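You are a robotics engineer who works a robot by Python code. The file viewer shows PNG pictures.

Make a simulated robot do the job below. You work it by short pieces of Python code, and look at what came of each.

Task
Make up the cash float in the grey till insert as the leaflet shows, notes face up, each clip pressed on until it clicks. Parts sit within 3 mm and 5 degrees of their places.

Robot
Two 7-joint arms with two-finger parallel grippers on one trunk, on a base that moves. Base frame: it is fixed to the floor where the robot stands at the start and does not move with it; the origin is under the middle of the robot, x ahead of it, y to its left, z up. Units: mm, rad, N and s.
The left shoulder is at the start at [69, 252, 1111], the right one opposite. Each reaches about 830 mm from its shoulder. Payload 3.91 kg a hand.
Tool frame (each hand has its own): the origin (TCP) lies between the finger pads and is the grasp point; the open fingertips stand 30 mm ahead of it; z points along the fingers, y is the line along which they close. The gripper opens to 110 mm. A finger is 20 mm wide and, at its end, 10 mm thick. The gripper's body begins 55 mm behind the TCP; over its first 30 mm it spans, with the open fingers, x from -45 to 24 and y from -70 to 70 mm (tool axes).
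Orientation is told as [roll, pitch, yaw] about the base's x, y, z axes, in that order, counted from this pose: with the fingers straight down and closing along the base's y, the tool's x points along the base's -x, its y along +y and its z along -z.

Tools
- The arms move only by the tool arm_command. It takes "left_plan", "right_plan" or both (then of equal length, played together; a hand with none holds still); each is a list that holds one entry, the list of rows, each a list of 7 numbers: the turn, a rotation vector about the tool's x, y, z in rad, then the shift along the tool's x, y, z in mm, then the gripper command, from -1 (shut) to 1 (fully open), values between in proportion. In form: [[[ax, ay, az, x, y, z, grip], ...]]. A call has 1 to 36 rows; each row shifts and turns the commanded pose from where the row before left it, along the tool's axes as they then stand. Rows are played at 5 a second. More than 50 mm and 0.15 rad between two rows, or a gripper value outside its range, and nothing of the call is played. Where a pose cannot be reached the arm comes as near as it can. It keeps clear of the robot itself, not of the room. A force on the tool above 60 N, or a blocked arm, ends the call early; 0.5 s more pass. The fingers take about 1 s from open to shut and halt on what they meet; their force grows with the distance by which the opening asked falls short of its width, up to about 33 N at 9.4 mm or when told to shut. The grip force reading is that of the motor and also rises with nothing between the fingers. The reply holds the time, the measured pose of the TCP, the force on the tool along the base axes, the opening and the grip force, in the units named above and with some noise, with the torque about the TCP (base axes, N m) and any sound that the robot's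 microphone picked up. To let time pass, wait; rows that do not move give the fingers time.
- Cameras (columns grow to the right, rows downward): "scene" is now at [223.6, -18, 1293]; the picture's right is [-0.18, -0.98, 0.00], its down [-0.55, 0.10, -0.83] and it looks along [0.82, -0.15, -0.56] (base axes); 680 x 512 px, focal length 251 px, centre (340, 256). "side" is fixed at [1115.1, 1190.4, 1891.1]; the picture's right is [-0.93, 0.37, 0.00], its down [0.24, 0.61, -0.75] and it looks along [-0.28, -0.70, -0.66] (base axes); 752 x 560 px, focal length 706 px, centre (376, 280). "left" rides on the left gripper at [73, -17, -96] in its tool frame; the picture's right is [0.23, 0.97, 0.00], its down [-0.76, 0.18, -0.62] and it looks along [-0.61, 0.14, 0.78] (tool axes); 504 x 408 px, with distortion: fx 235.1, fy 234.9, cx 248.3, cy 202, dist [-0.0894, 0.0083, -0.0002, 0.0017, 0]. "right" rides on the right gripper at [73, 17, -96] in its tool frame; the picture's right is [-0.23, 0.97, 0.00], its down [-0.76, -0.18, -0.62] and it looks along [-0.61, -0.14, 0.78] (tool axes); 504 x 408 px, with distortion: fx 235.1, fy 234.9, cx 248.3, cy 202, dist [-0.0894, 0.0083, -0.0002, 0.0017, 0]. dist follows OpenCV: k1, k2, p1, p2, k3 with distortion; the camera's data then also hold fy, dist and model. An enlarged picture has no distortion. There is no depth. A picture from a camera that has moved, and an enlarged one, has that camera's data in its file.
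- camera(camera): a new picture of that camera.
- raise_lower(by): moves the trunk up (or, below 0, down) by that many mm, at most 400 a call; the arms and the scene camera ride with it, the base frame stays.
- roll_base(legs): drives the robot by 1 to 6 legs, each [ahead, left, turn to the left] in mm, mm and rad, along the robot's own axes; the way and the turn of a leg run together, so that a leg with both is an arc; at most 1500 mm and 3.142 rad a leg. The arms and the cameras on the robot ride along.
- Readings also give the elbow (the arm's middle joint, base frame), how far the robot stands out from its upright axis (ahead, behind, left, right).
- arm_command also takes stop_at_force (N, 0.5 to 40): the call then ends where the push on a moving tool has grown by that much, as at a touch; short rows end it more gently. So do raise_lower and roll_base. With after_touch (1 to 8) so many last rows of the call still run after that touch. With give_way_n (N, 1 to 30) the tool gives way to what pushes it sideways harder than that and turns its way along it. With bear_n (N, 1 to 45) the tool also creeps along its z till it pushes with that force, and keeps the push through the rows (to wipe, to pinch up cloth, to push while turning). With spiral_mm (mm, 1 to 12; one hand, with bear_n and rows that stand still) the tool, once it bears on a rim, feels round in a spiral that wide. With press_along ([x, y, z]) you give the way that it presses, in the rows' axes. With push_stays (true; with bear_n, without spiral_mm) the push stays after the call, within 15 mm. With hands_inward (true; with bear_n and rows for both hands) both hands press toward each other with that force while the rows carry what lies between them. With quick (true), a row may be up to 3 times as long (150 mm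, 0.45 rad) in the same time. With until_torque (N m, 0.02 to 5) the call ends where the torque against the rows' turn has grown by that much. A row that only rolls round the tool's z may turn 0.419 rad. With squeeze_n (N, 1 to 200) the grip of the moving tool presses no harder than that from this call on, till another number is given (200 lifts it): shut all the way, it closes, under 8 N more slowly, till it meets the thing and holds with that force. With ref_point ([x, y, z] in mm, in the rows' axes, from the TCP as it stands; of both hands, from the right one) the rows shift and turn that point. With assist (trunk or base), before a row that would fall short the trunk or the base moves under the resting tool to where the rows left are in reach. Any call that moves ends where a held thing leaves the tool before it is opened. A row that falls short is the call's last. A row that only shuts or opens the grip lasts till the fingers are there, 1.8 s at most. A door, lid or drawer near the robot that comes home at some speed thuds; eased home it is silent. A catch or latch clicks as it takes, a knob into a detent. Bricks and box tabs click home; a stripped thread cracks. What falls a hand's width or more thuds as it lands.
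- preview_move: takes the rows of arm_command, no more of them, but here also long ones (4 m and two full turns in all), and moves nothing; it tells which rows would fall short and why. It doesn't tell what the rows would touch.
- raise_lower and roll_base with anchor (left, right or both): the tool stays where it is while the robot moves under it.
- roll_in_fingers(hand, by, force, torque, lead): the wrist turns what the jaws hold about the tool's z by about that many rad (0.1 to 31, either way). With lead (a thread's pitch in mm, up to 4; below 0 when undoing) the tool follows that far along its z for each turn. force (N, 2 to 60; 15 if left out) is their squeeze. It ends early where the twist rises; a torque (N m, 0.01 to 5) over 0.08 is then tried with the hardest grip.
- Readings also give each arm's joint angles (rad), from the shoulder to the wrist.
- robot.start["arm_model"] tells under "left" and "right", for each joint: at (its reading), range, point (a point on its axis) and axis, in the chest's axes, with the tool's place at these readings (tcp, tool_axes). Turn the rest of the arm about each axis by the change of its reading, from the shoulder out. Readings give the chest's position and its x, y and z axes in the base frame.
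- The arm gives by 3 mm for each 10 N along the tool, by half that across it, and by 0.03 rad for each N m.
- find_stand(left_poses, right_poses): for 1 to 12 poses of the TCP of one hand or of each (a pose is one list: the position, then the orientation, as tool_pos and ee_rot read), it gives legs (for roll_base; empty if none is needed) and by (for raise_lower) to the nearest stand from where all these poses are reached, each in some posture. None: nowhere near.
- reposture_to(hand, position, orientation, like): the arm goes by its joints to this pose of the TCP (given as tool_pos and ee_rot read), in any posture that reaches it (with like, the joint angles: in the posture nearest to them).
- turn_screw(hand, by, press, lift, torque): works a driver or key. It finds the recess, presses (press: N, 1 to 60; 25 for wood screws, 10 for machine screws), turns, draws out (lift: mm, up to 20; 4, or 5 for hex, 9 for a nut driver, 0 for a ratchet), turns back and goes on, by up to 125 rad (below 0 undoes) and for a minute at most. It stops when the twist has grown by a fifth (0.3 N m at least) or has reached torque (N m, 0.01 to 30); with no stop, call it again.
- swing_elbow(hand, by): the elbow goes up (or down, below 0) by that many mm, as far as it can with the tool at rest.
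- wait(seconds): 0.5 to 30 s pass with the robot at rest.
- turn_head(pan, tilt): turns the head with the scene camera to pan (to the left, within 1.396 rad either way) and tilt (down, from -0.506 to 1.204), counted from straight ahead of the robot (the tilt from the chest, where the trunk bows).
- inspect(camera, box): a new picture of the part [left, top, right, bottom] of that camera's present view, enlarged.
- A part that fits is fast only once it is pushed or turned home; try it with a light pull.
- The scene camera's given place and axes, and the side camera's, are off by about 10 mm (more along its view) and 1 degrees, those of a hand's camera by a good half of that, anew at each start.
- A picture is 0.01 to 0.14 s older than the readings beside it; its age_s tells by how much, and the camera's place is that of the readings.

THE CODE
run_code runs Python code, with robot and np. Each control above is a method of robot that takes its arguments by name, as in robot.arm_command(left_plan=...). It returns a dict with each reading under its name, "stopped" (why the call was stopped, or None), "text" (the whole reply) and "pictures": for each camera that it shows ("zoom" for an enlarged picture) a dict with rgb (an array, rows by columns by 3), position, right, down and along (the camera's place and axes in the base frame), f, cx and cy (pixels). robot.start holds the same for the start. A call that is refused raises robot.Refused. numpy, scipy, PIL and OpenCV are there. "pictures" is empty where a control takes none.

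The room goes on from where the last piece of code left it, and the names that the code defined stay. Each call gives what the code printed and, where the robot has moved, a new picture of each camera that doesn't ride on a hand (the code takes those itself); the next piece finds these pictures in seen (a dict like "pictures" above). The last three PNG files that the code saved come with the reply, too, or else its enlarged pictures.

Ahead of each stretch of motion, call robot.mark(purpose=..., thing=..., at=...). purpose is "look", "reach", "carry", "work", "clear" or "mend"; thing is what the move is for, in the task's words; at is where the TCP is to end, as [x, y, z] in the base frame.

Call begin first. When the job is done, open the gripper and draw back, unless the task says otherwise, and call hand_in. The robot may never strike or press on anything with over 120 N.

Request:
begin()

```text
The code runs in /workdir/runs/start0.
t: 0.0
left_tool_pos: [496.3, 53.2, 1129.0]
left_ee_rot: [-0.001, 0.0, 0.002]
left_force: [0.5, 0.3, -0.8]
left_torque: [-0.04, 0.01, 0.02]
left_finger_gap: 110.0
left_gripper_force: 0.0
left_joint angles: [2.354, 0.286, -1.319, 1.473, -1.323, 1.915, -1.874]
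left_elbow: [382.9, 316.4, 1204.1]
right_tool_pos: [322.1, -288.2, 1154.9]
right_ee_rot: [0.001, -0.002, 0.0]
right_force: [-1.0, -0.8, -0.4]
right_torque: [-0.01, 0.0, 0.02]
right_finger_gap: 110.0
right_gripper_force: 0.0
right_joint angles: [0.447, 2.215, 0.639, 2.19, 2.4, -1.571, 0.859]
right_elbow: [108.4, -506.0, 1320.4]
trunk travel left (down, up): [-375.0, 139.0]
robot x, y, heading: [3.8, -1.0, 0.001]
stands out: [542.0, 300.0, 389.0, 586.0]
chest position: [52.2, -0.5, 1119.9]
chest axes: [[0.8749, 0.0, -0.4843], [0.0, 1.0, 0.0], [0.4843, 0.0, 0.8749]]
head pan, tilt: [-0.178, 0.59]
at 0 s; pictures: scene, side
```

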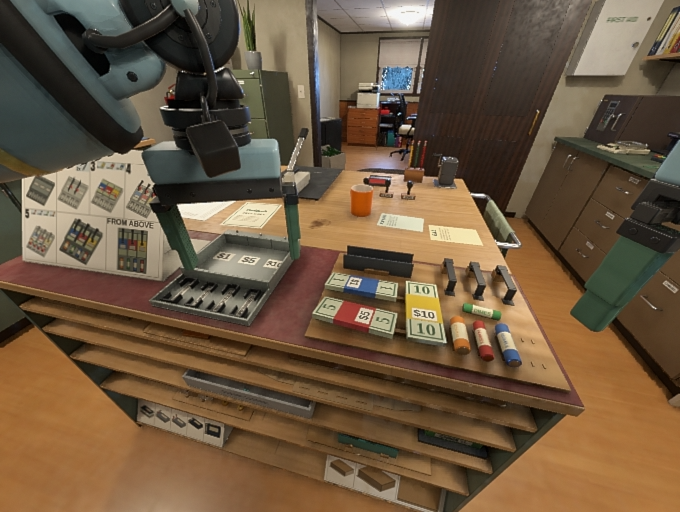

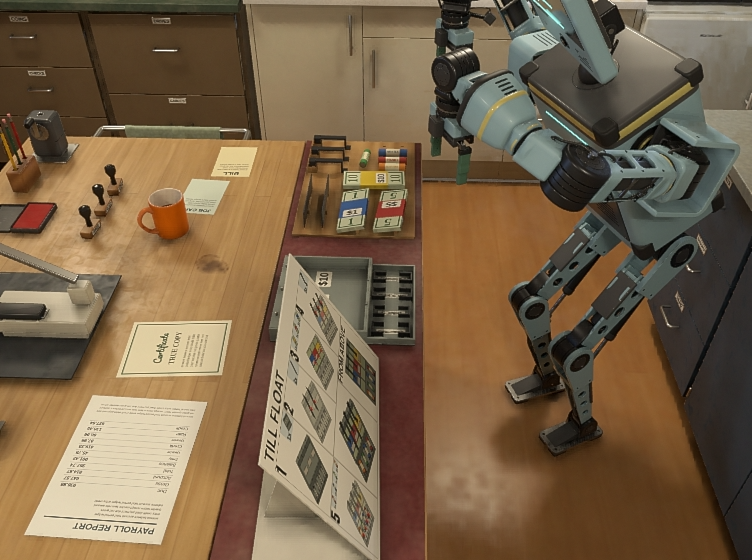

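```python
from PIL import Image
import cv2
def save(p,name,scale=1):
    im=Image.fromarray(np.asarray(p['rgb']).astype(np.uint8))
    if scale!=1: im=im.resize((int(im.width*scale),int(im.height*scale)),Image.LANCZOS)
    im.save(name)
print(robot.start.keys())
r=robot.inspect(camera='scene',box=[15,145,175,285]); z=r['pictures']['zoom']; save(z,'a.png'); print(z['rgb'].shape, {k:v for k,v in z.items() if k!='rgb'})
r=robot.inspect(camera='scene',box=[140,220,310,335]); save(r['pictures']['zoom'],'b.png')
r=robot.inspect(camera='scene',box=[300,230,570,400]); save(r['pictures']['zoom'],'c.png')
```

```text
dict_keys(['stopped', 'text', 't', 'left_tool_pos', 'left_ee_rot', 'left_force', 'left_torque', 'left_finger_gap', 'left_gripper_force', 'left_joint angles', 'left_elbow', 'right_tool_pos', 'right_ee_rot', 'right_force', 'right_torque', 'right_finger_gap', 'right_gripper_force', 'right_joint angles', 'right_elbow', 'trunk travel left (down, up)', 'robot x, y, heading', 'stands out', 'chest position', 'chest axes', 'head pan, tilt', 'pictures', 'arm_model'])
(512, 680, 3) {'position': array([ 223.6,  -18. , 1293. ]), 'right': array([-0.1774, -0.9841,  0.    ]), 'down': array([-0.5472,  0.0986, -0.8312]), 'along': array([ 0.818 , -0.1474, -0.556 ]), 'f': 917.3, 'cx': 1236.0, 'cy': 405.9, 'age_s': 0.094}
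at 0 s; pictures: a.png, b.png, c.png
```

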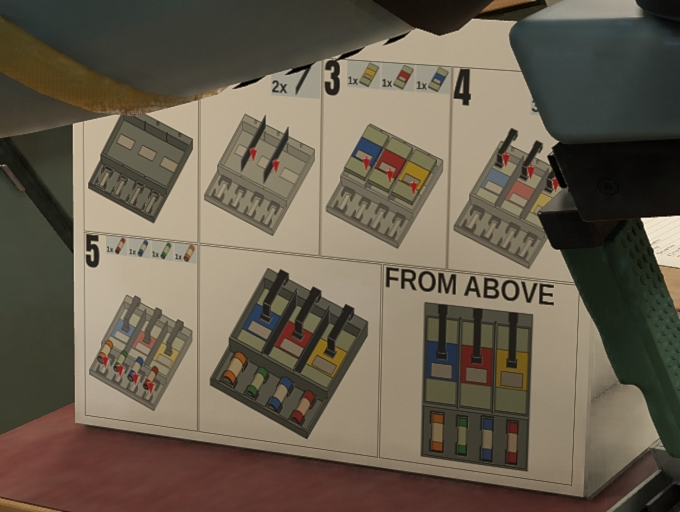

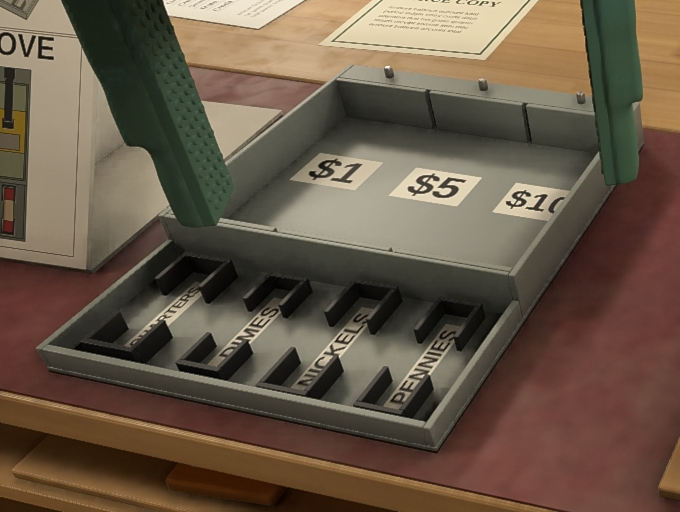

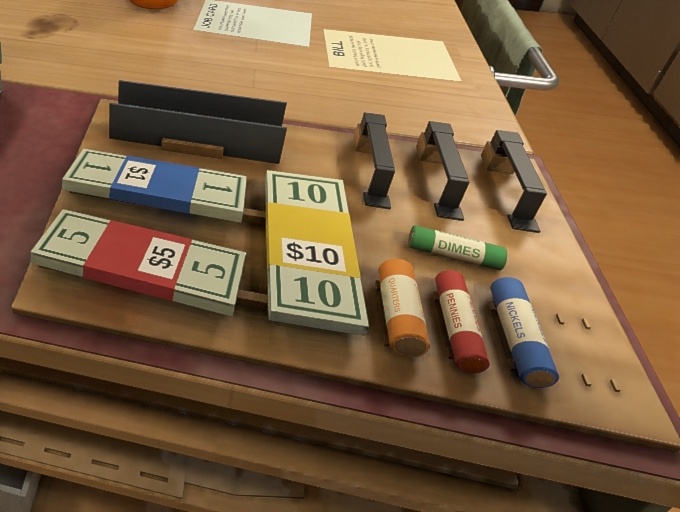

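```python
r=robot.inspect(camera='scene',box=[105,210,165,280]); save(r['pictures']['zoom'],'a.png')
r=robot.inspect(camera='scene',box=[55,210,115,275]); save(r['pictures']['zoom'],'b.png')
r=robot.inspect(camera='scene',box=[55,155,150,220]); save(r['pictures']['zoom'],'c.png')
```

```text
at 0 s; pictures: a.png, b.png, c.png
```

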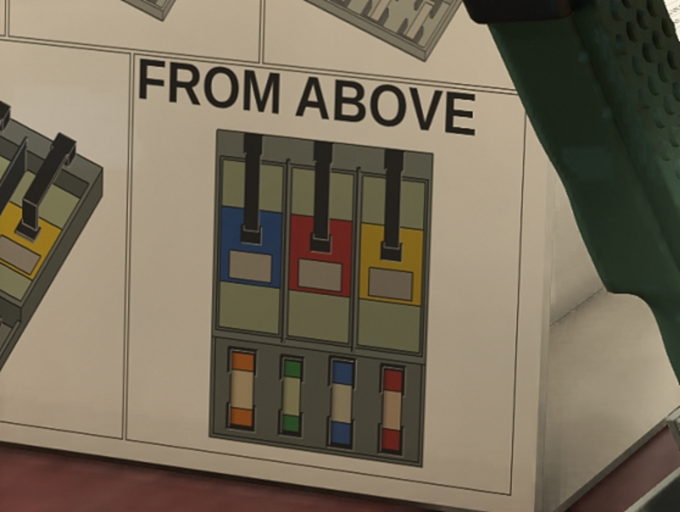

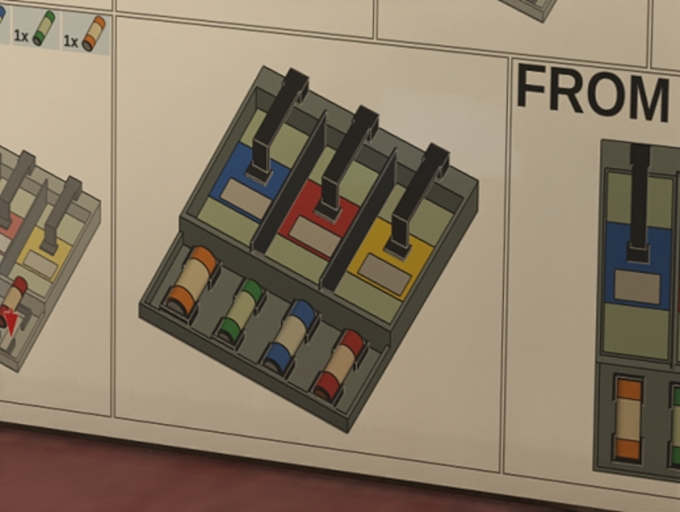

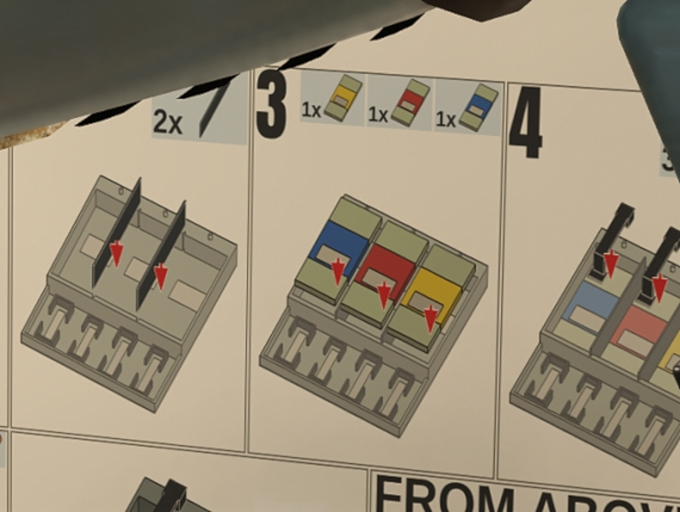

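```python
r=robot.inspect(camera='side',box=[250,250,400,560]); save(r['pictures']['zoom'],'a.png')
r=robot.inspect(camera='side',box=[280,125,430,245]); save(r['pictures']['zoom'],'b.png')
r=robot.inspect(camera='side',box=[265,245,425,360]); save(r['pictures']['zoom'],'c.png')
```

```text
at 0 s; pictures: a.png, b.png, c.png
```

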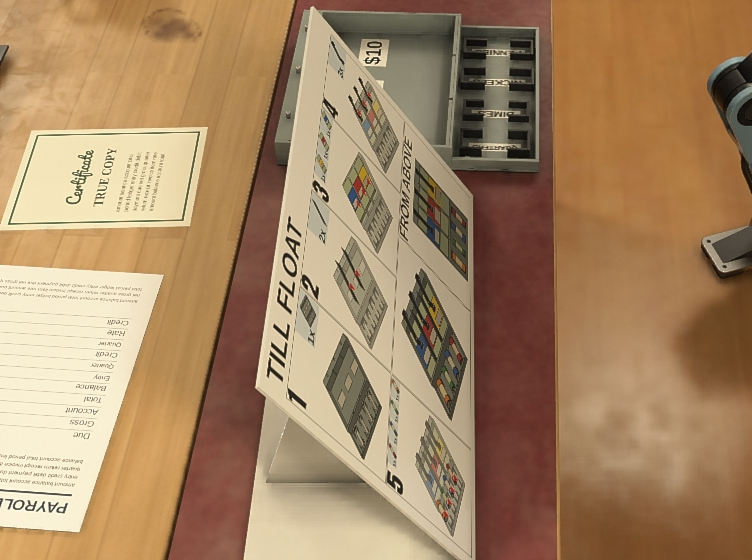

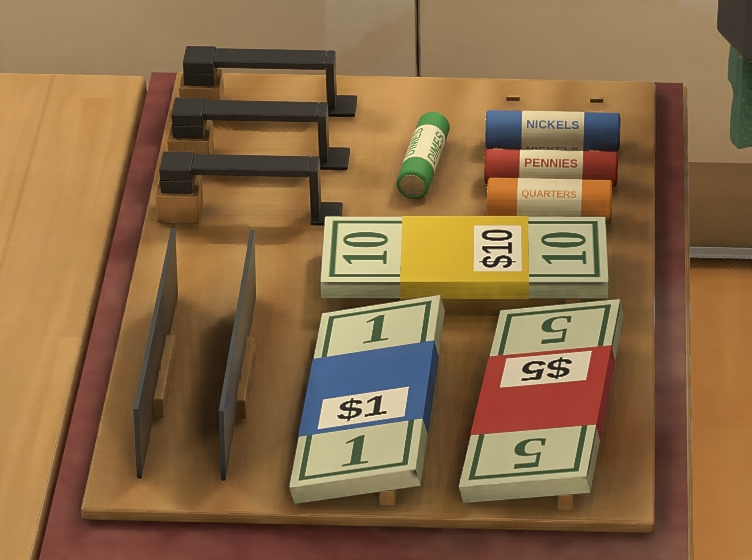

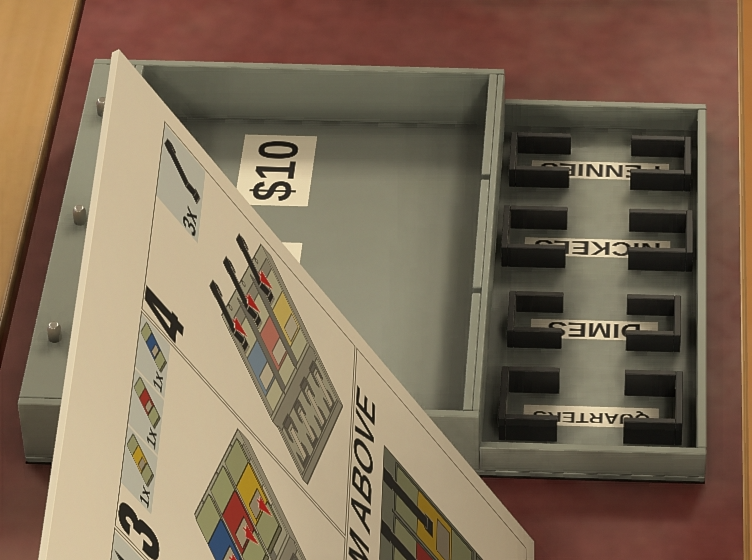

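```python
L0=robot.camera(camera='left'); print(L0['pictures'].keys())
L0=L0['pictures']['left']; save(L0,'a.png',2); print({k:v for k,v in L0.items() if k!='rgb'})
R0=robot.camera(camera='right')['pictures']['right']; save(R0,'b.png',2); print({k:v for k,v in R0.items() if k!='rgb'})
print(robot.start['arm_model'])
```

```text
dict_keys(['left'])
{'position': array([ 424.5,   36.6, 1223.4]), 'right': array([-2.300e-01,  9.732e-01,  8.000e-04]), 'down': array([0.7614, 0.1794, 0.623 ]), 'along': array([ 0.6061,  0.1439, -0.7822]), 'f': 235.1, 'cx': 248.3, 'cy': 202.0, 'fy': 234.9, 'dist': array([-0.0894,  0.0083, -0.0002,  0.0017,  0.    ]), 'model': 'radial', 'age_s': 0.083}
{'position': array([ 248.4, -271.8, 1250.3]), 'right': array([ 2.280e-01,  9.737e-01, -1.000e-04]), 'down': array([ 0.7608, -0.1781,  0.624 ]), 'along': array([ 0.6075, -0.1423, -0.7814]), 'f': 235.1, 'cx': 248.3, 'cy': 202.0, 'fy': 234.9, 'dist': array([-0.0894,  0.0083, -0.0002,  0.0017,  0.    ]), 'model': 'radial', 'age_s': 0.084}
{'left': {'at': [2.35375, 0.28571, -1.32017, 1.47358, -1.32296, 1.91445, -1.87501], 'range': [[-1.15192, 2.96706], [-0.40143, 2.56563], [-2.56563, 2.56563], [0.03491, 2.51327], [-2.86234, 2.86234], [-2.00713, 2.00713], [-3.00197, 3.00197]], 'point': [[20.0, 182.0, 0.0], [20.0, 252.0, 0.0], [87.9, 280.1, 67.6], [246.9, 317.9, 236.3], [275.5, 240.8, 297.9], [293.1, 53.2, 388.2], [319.8, 53.2, 340.1]], 'axis': [[0.0, -1.0, 0.0], [-0.7053, 0.0, 0.7089], [-0.6801, -0.2818, -0.6768], [0.7328, -0.238, -0.6374], [-0.0845, 0.8977, -0.4323], [0.8342, 0.301, 0.462], [-0.4845, 0.0003, 0.8748]], 'slides': [False, False, False, False, False, False, False], 'tcp': [385.2, 53.2, 222.0], 'tool_axes': [[-0.8748, -0.0015, -0.4845], [-0.0012, 1.0, -0.001], [0.4845, -0.0003, -0.8748]]}, 'right':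 {'at': [0.4468, 2.2157, 0.63949, 2.19074, 2.3993, -1.5708, 0.858], 'range': [[-1.15192, 2.96706], [-0.40143, 2.56563], [-2.56563, 2.56563], [0.03491, 2.51327], [-2.86234, 2.86234], [-2.00713, 2.00713], [-3.00197, 3.00197]], 'point': [[20.0, -182.0, 0.0], [20.0, -252.0, 0.0], [-5.9, -331.8, 54.1], [-50.9, -507.2, 203.7], [8.0, -446.1, 261.7], [127.6, -288.1, 327.9], [154.2, -288.1, 279.9]], 'axis': [[0.0, -1.0, 0.0], [-0.9019, 0.0, -0.432], [-0.2597, -0.7992, 0.5421], [-0.8153, 0.4823, 0.3205], [0.5721, 0.7563, 0.3173], [0.6612, -0.6542, 0.3671], [0.4852, -0.0003, -0.8744]], 'slides': [False, False, False, False, False, False, False], 'tcp': [219.7, -288.2, 161.8], 'tool_axes': [[-0.8744, 0.0003, -0.4852], [0.0004, 1.0, -0.0001], [0.4852, -0.0003, -0.8744]]}}
at 0 s; pictures: a.png, b.png
```

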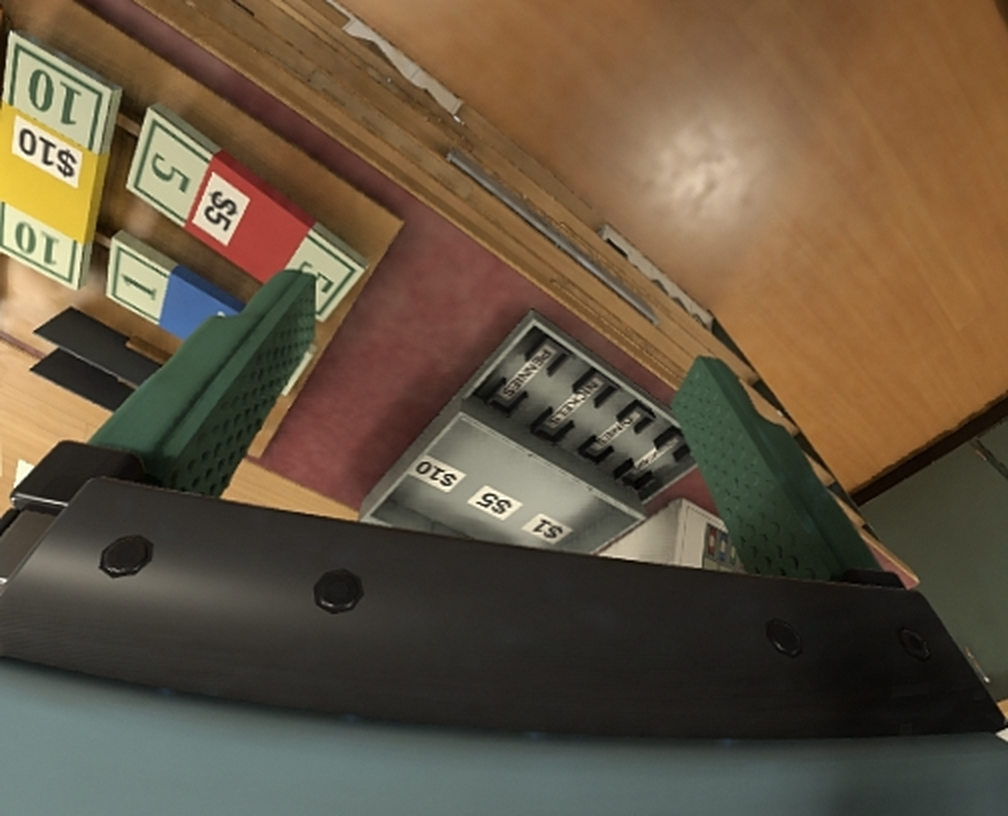

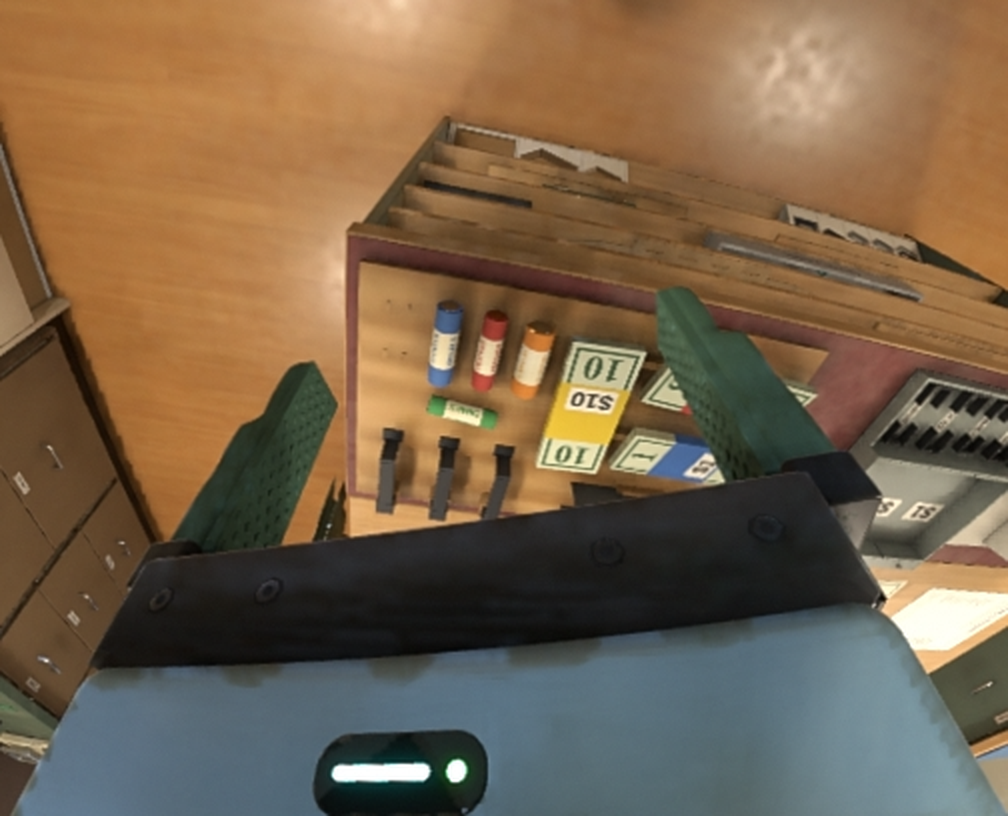

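```python
from scipy.spatial.transform import Rotation as Rot
from scipy.optimize import least_squares
from PIL import ImageDraw
P={}
def zoom(name,cam,box,fn=None,scale=1):
    r=robot.inspect(camera=cam,box=list(box)); p=dict(r['pictures']['zoom']); p['cam']=cam
    p['rd']={k:v for k,v in r.items() if k not in('pictures','text')}
    P[name]=p
    if fn: save(p,fn,scale)
    return p
def ray(p,u,v):
    if 'dist' in p and p['dist'] is not None and np.any(p['dist']):
        K=np.array([[p['f'],0,p['cx']],[0,p.get('fy',p['f']),p['cy']],[0,0,1]])
        x,y=cv2.undistortPoints(np.array([[[u,v]]],float),K,np.array(p['dist'],float))[0,0]
    else:
        x=(u-p['cx'])/p['f']; y=(v-p['cy'])/p.get('fy',p['f'])
    d=x*np.array(p['right'])+y*np.array(p['down'])+np.array(p['along'])
    return np.array(p['position'],float),d/np.linalg.norm(d)
def onz(p,u,v,z):
    o,d=ray(p,u,v); return o+d*(z-o[2])/d[2]
def tri(obs):
    A=np.zeros((3,3));b=np.zeros(3);rs=[]
    for p,u,v in obs:
        o,d=ray(p,u,v); M=np.eye(3)-np.outer(d,d);A+=M;b+=M@o;rs.append((o,M))
    X=np.linalg.solve(A,b); return X.round(1),[round(float(np.linalg.norm(M@(X-o))),1) for o,M in rs]
zoom('s_ins1','scene',[142,255,262,345],'a.png',1.5)
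zoom('s_ins2','scene',[190,218,310,308],'b.png',1.5)
zoom('d_ins','side',[265,245,425,360],'c.png',1.5)
print(P['s_ins1']['rd'].keys())
```

```text
dict_keys(['stopped', '5.67 times; it has an f, cx and cy of its own'])
at 0 s; pictures: a.png, b.png, c.png
```

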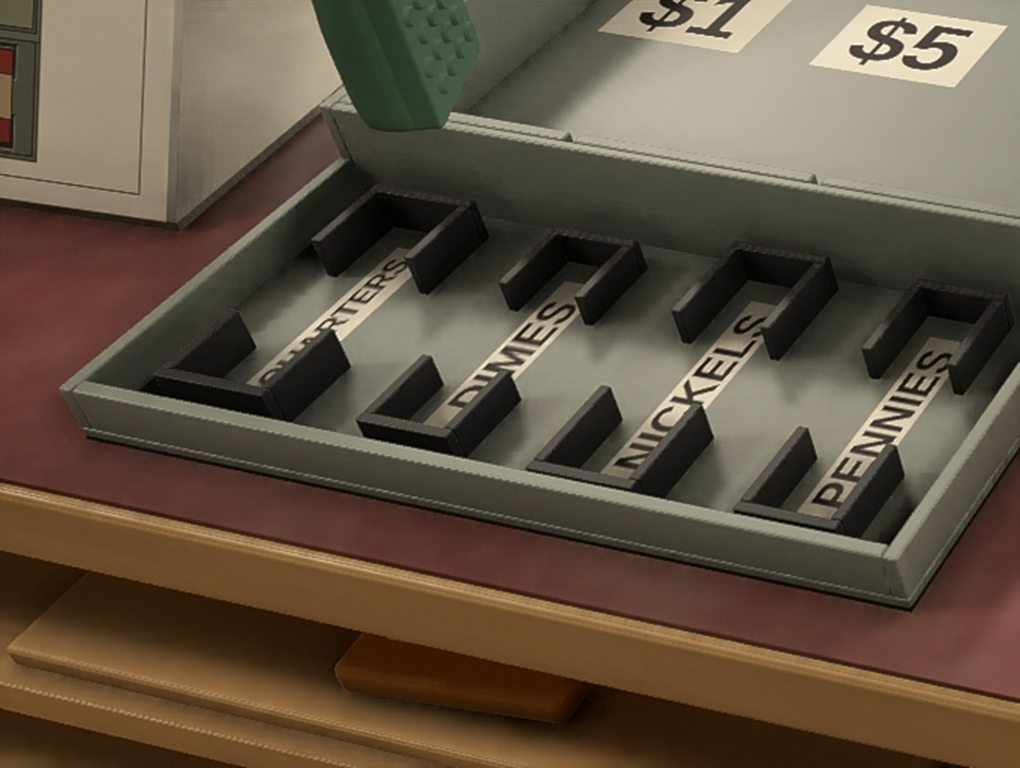

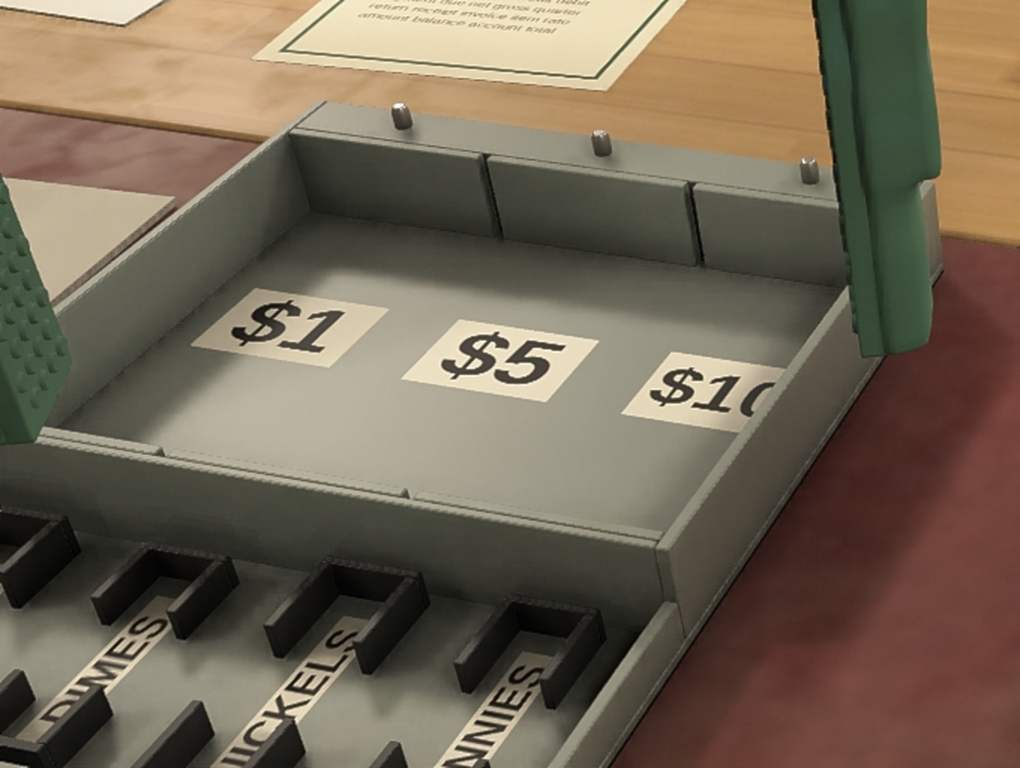

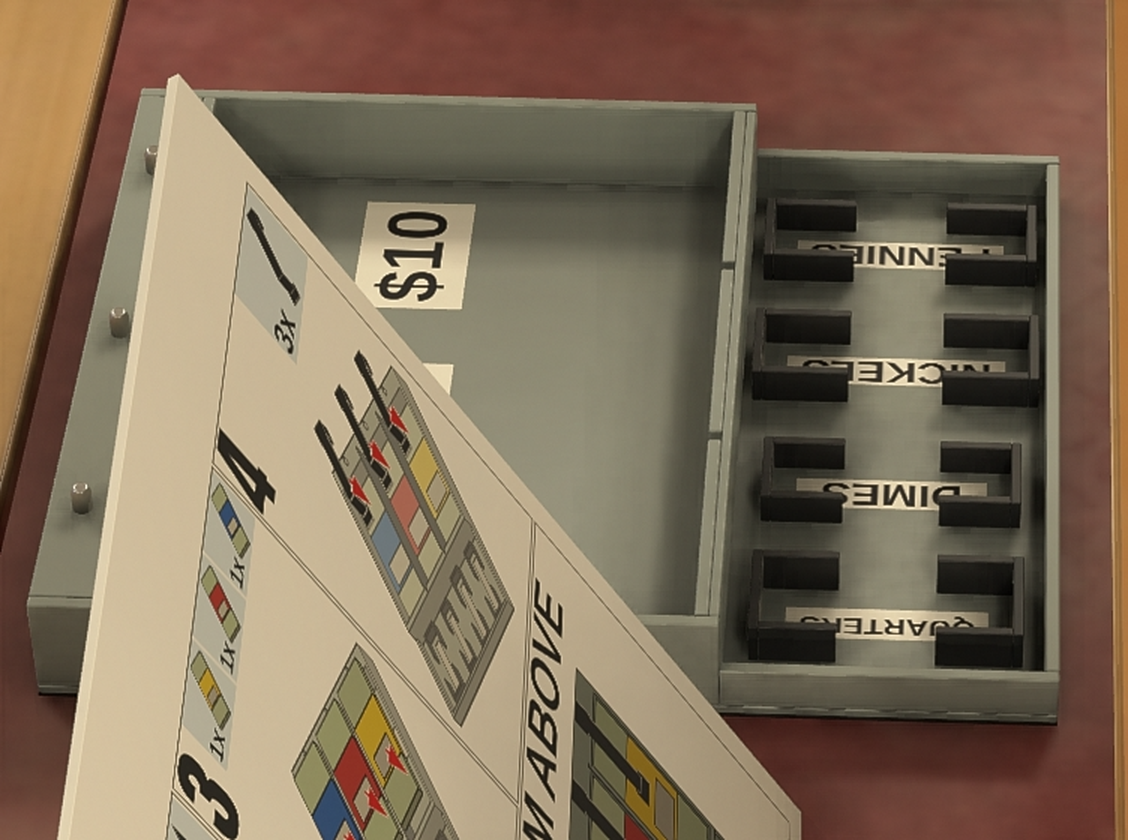

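```python
zoom('l_ins','left',[175,145,365,295],'a.png',2)
zoom('r_ins','right',[400,170,504,290],'b.png',2)
zoom('r_board','right',[170,120,350,270],'c.png',2)
```

```text
at 0 s; pictures: a.png, b.png, c.png
```

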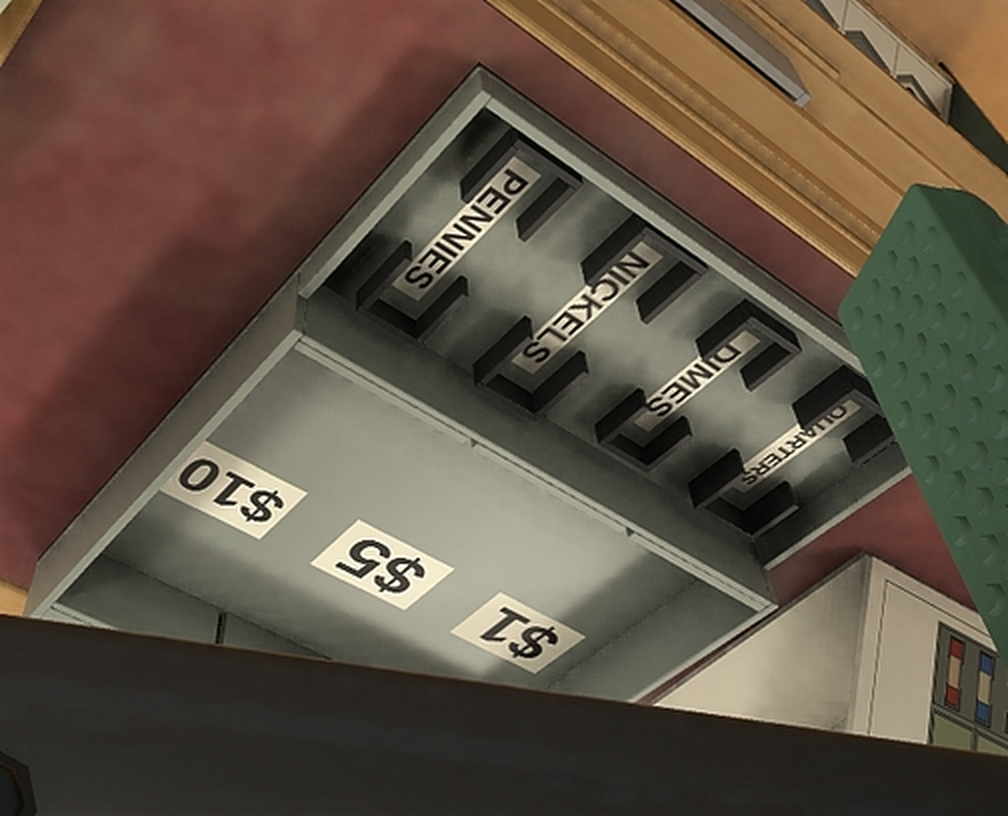

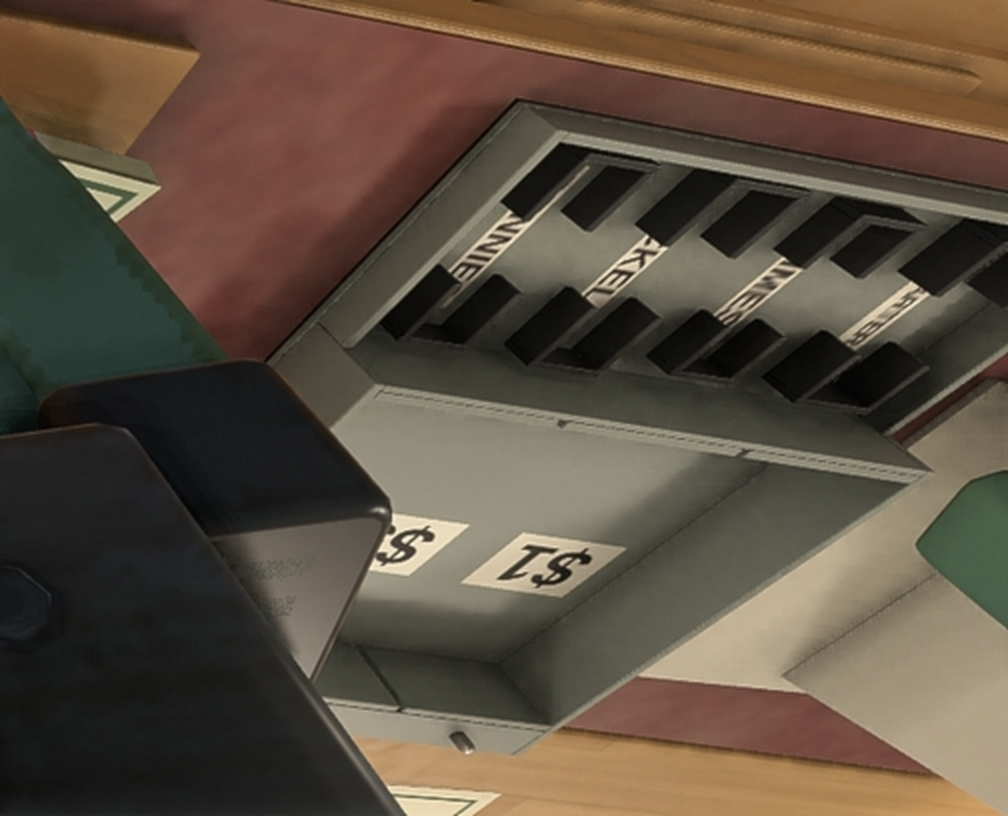

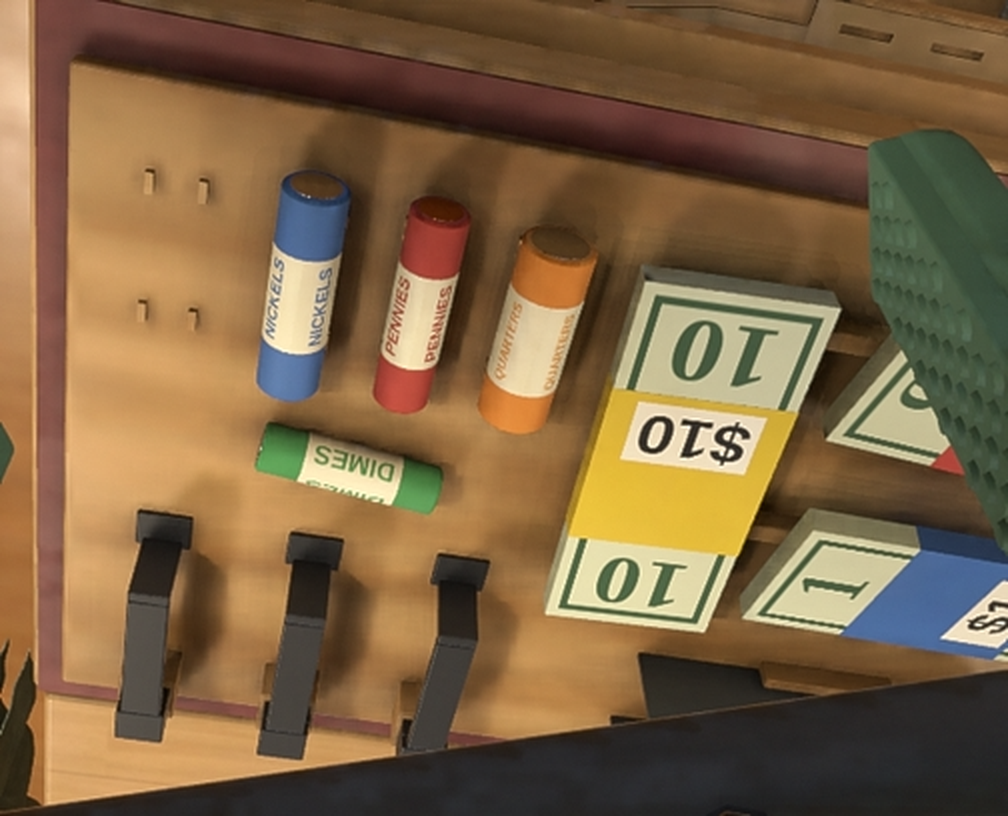

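```python
zoom('s_div','scene',[315,235,428,320],'a.png',1.5)
zoom('s_clip','scene',[425,245,538,330],'b.png',1.5)
zoom('d_clip','side',[295,128,375,188],'c.png',1.5)
```

```text
at 0 s; pictures: a.png, b.png, c.png
```

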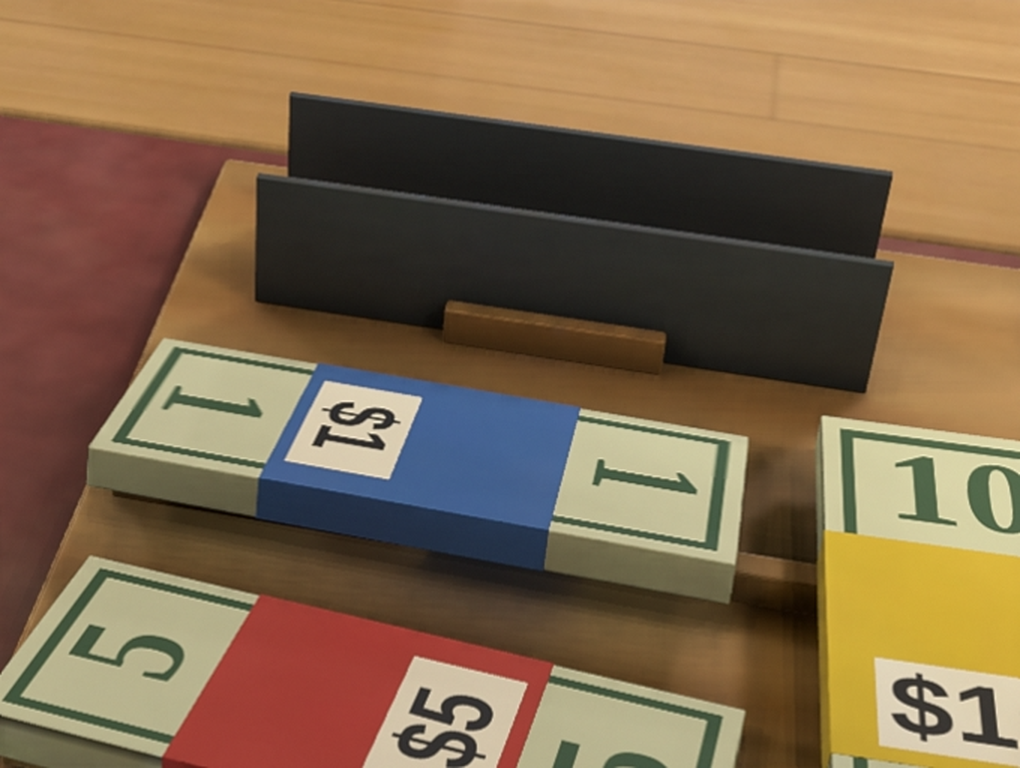

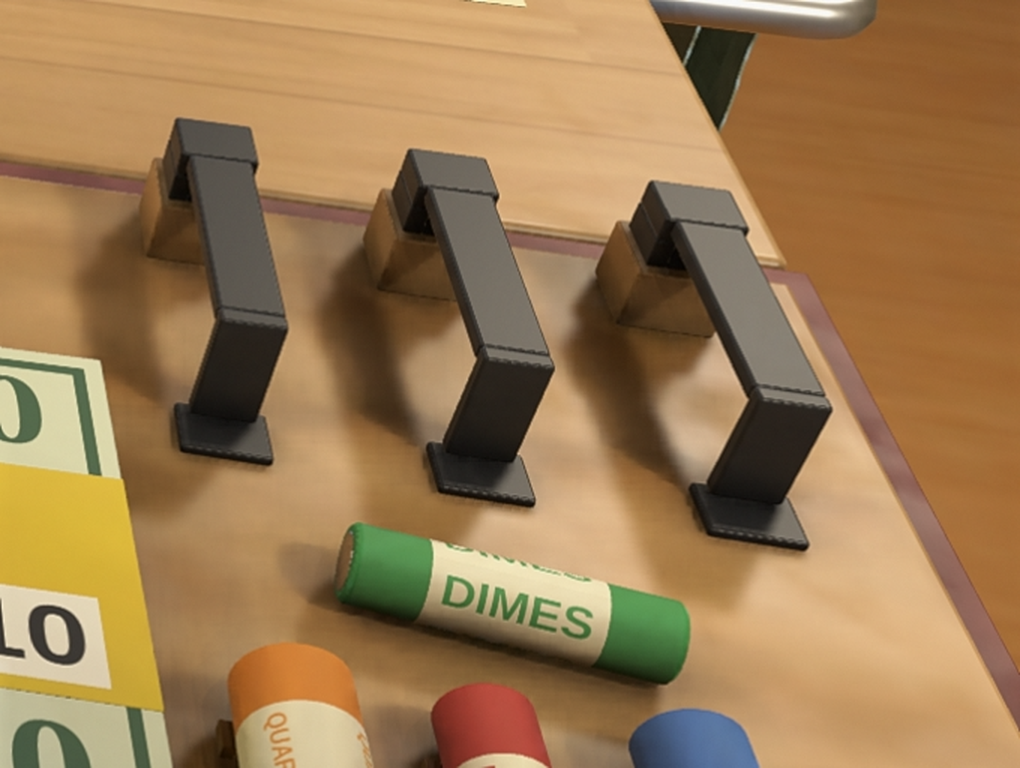

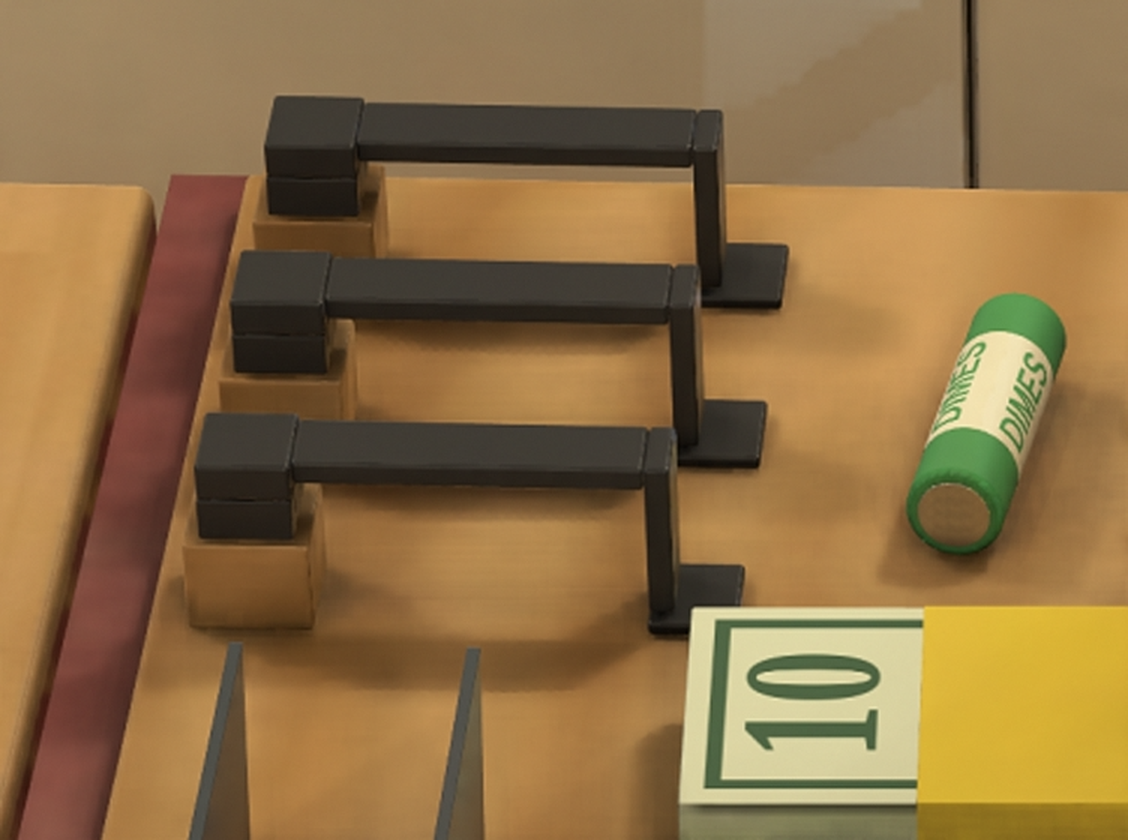

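```python
zoom('s_notes','scene',[302,250,452,362],'a.png',1.5)
zoom('d_notes','side',[288,160,418,245],'b.png',1.5)
zoom('l_notes','left',[0,0,215,230],'c.png',2)
```

```text
at 0 s; pictures: a.png, b.png, c.png
```

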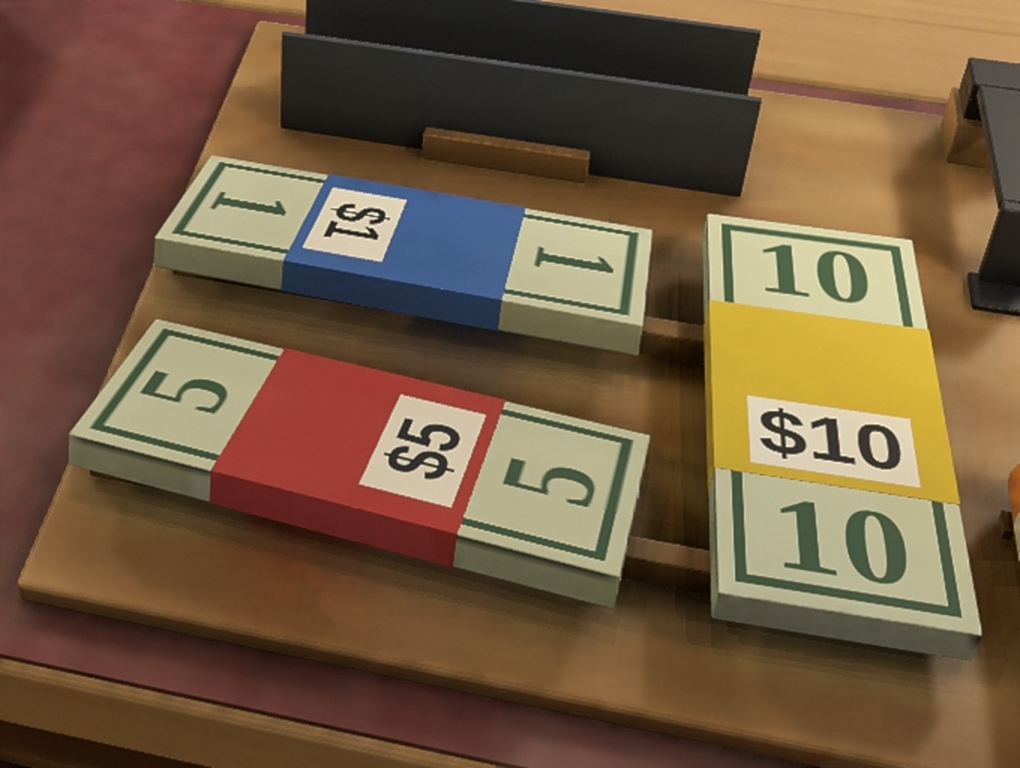

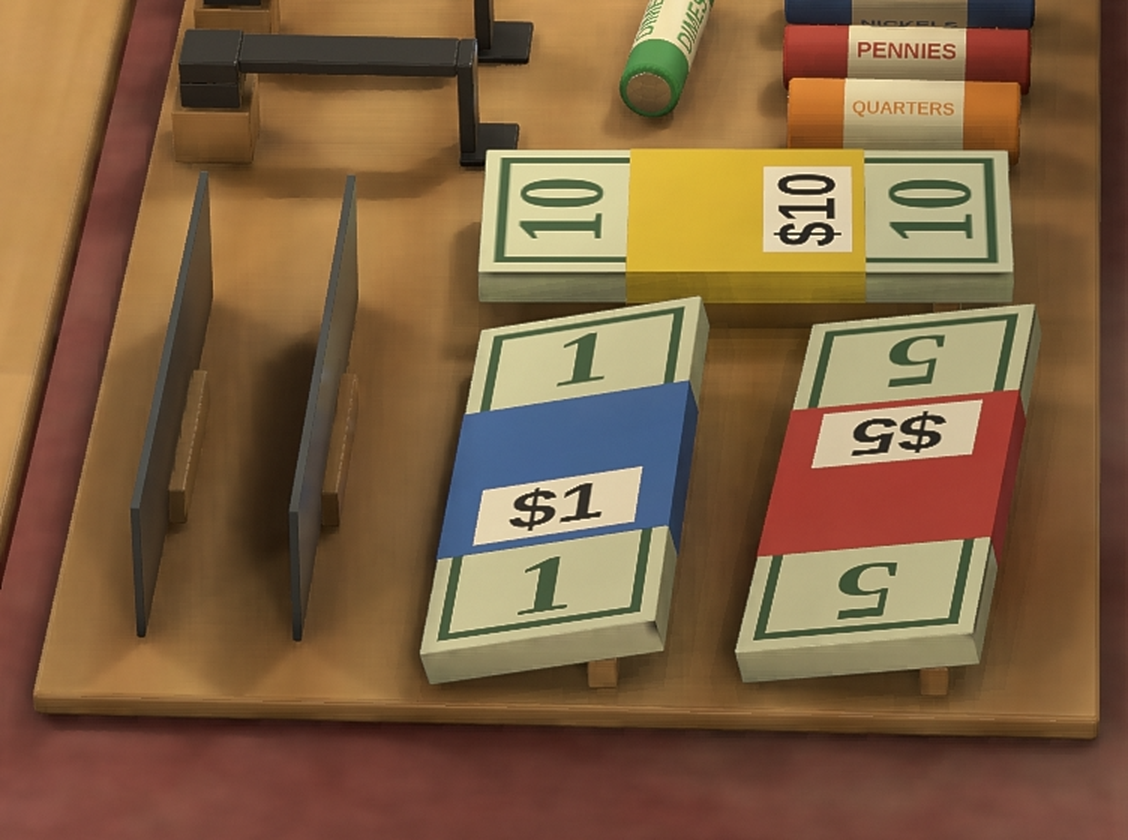

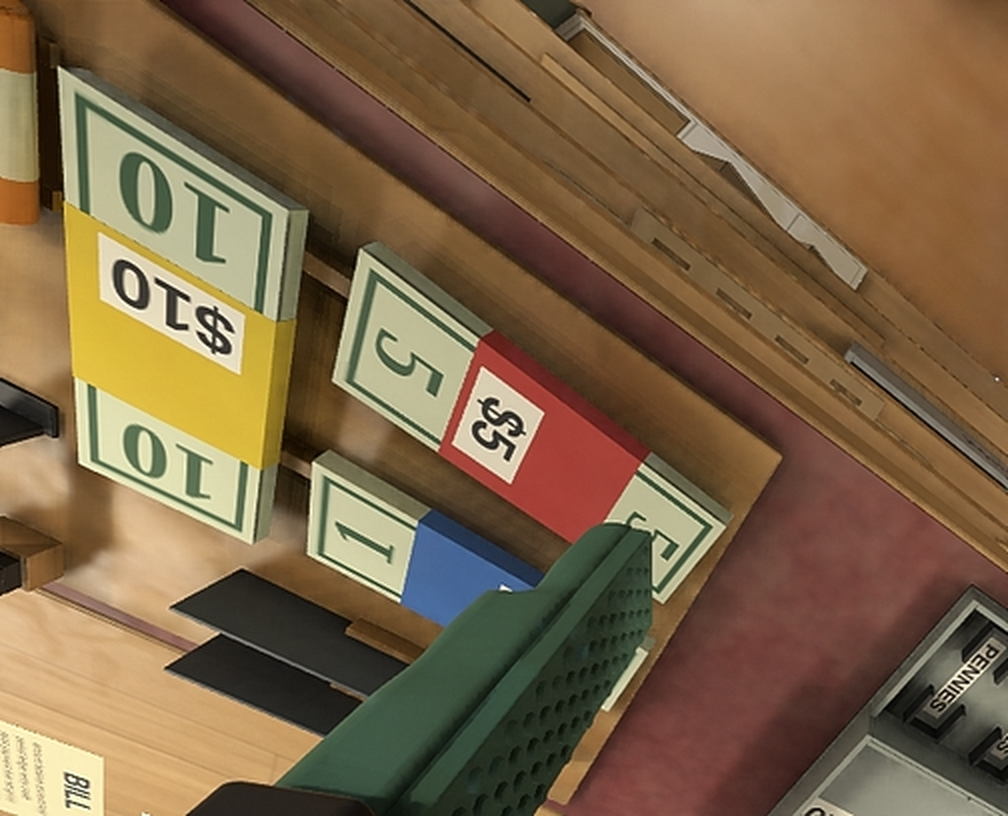

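```python
zoom('s_rolls','scene',[435,290,585,402],'a.png',1.5)
zoom('d_rolls','side',[345,130,425,190],'b.png',1.5)
zoom('r_notes','right',[265,150,425,270],'c.png',2)
```

```text
at 0 s; pictures: a.png, b.png, c.png
```

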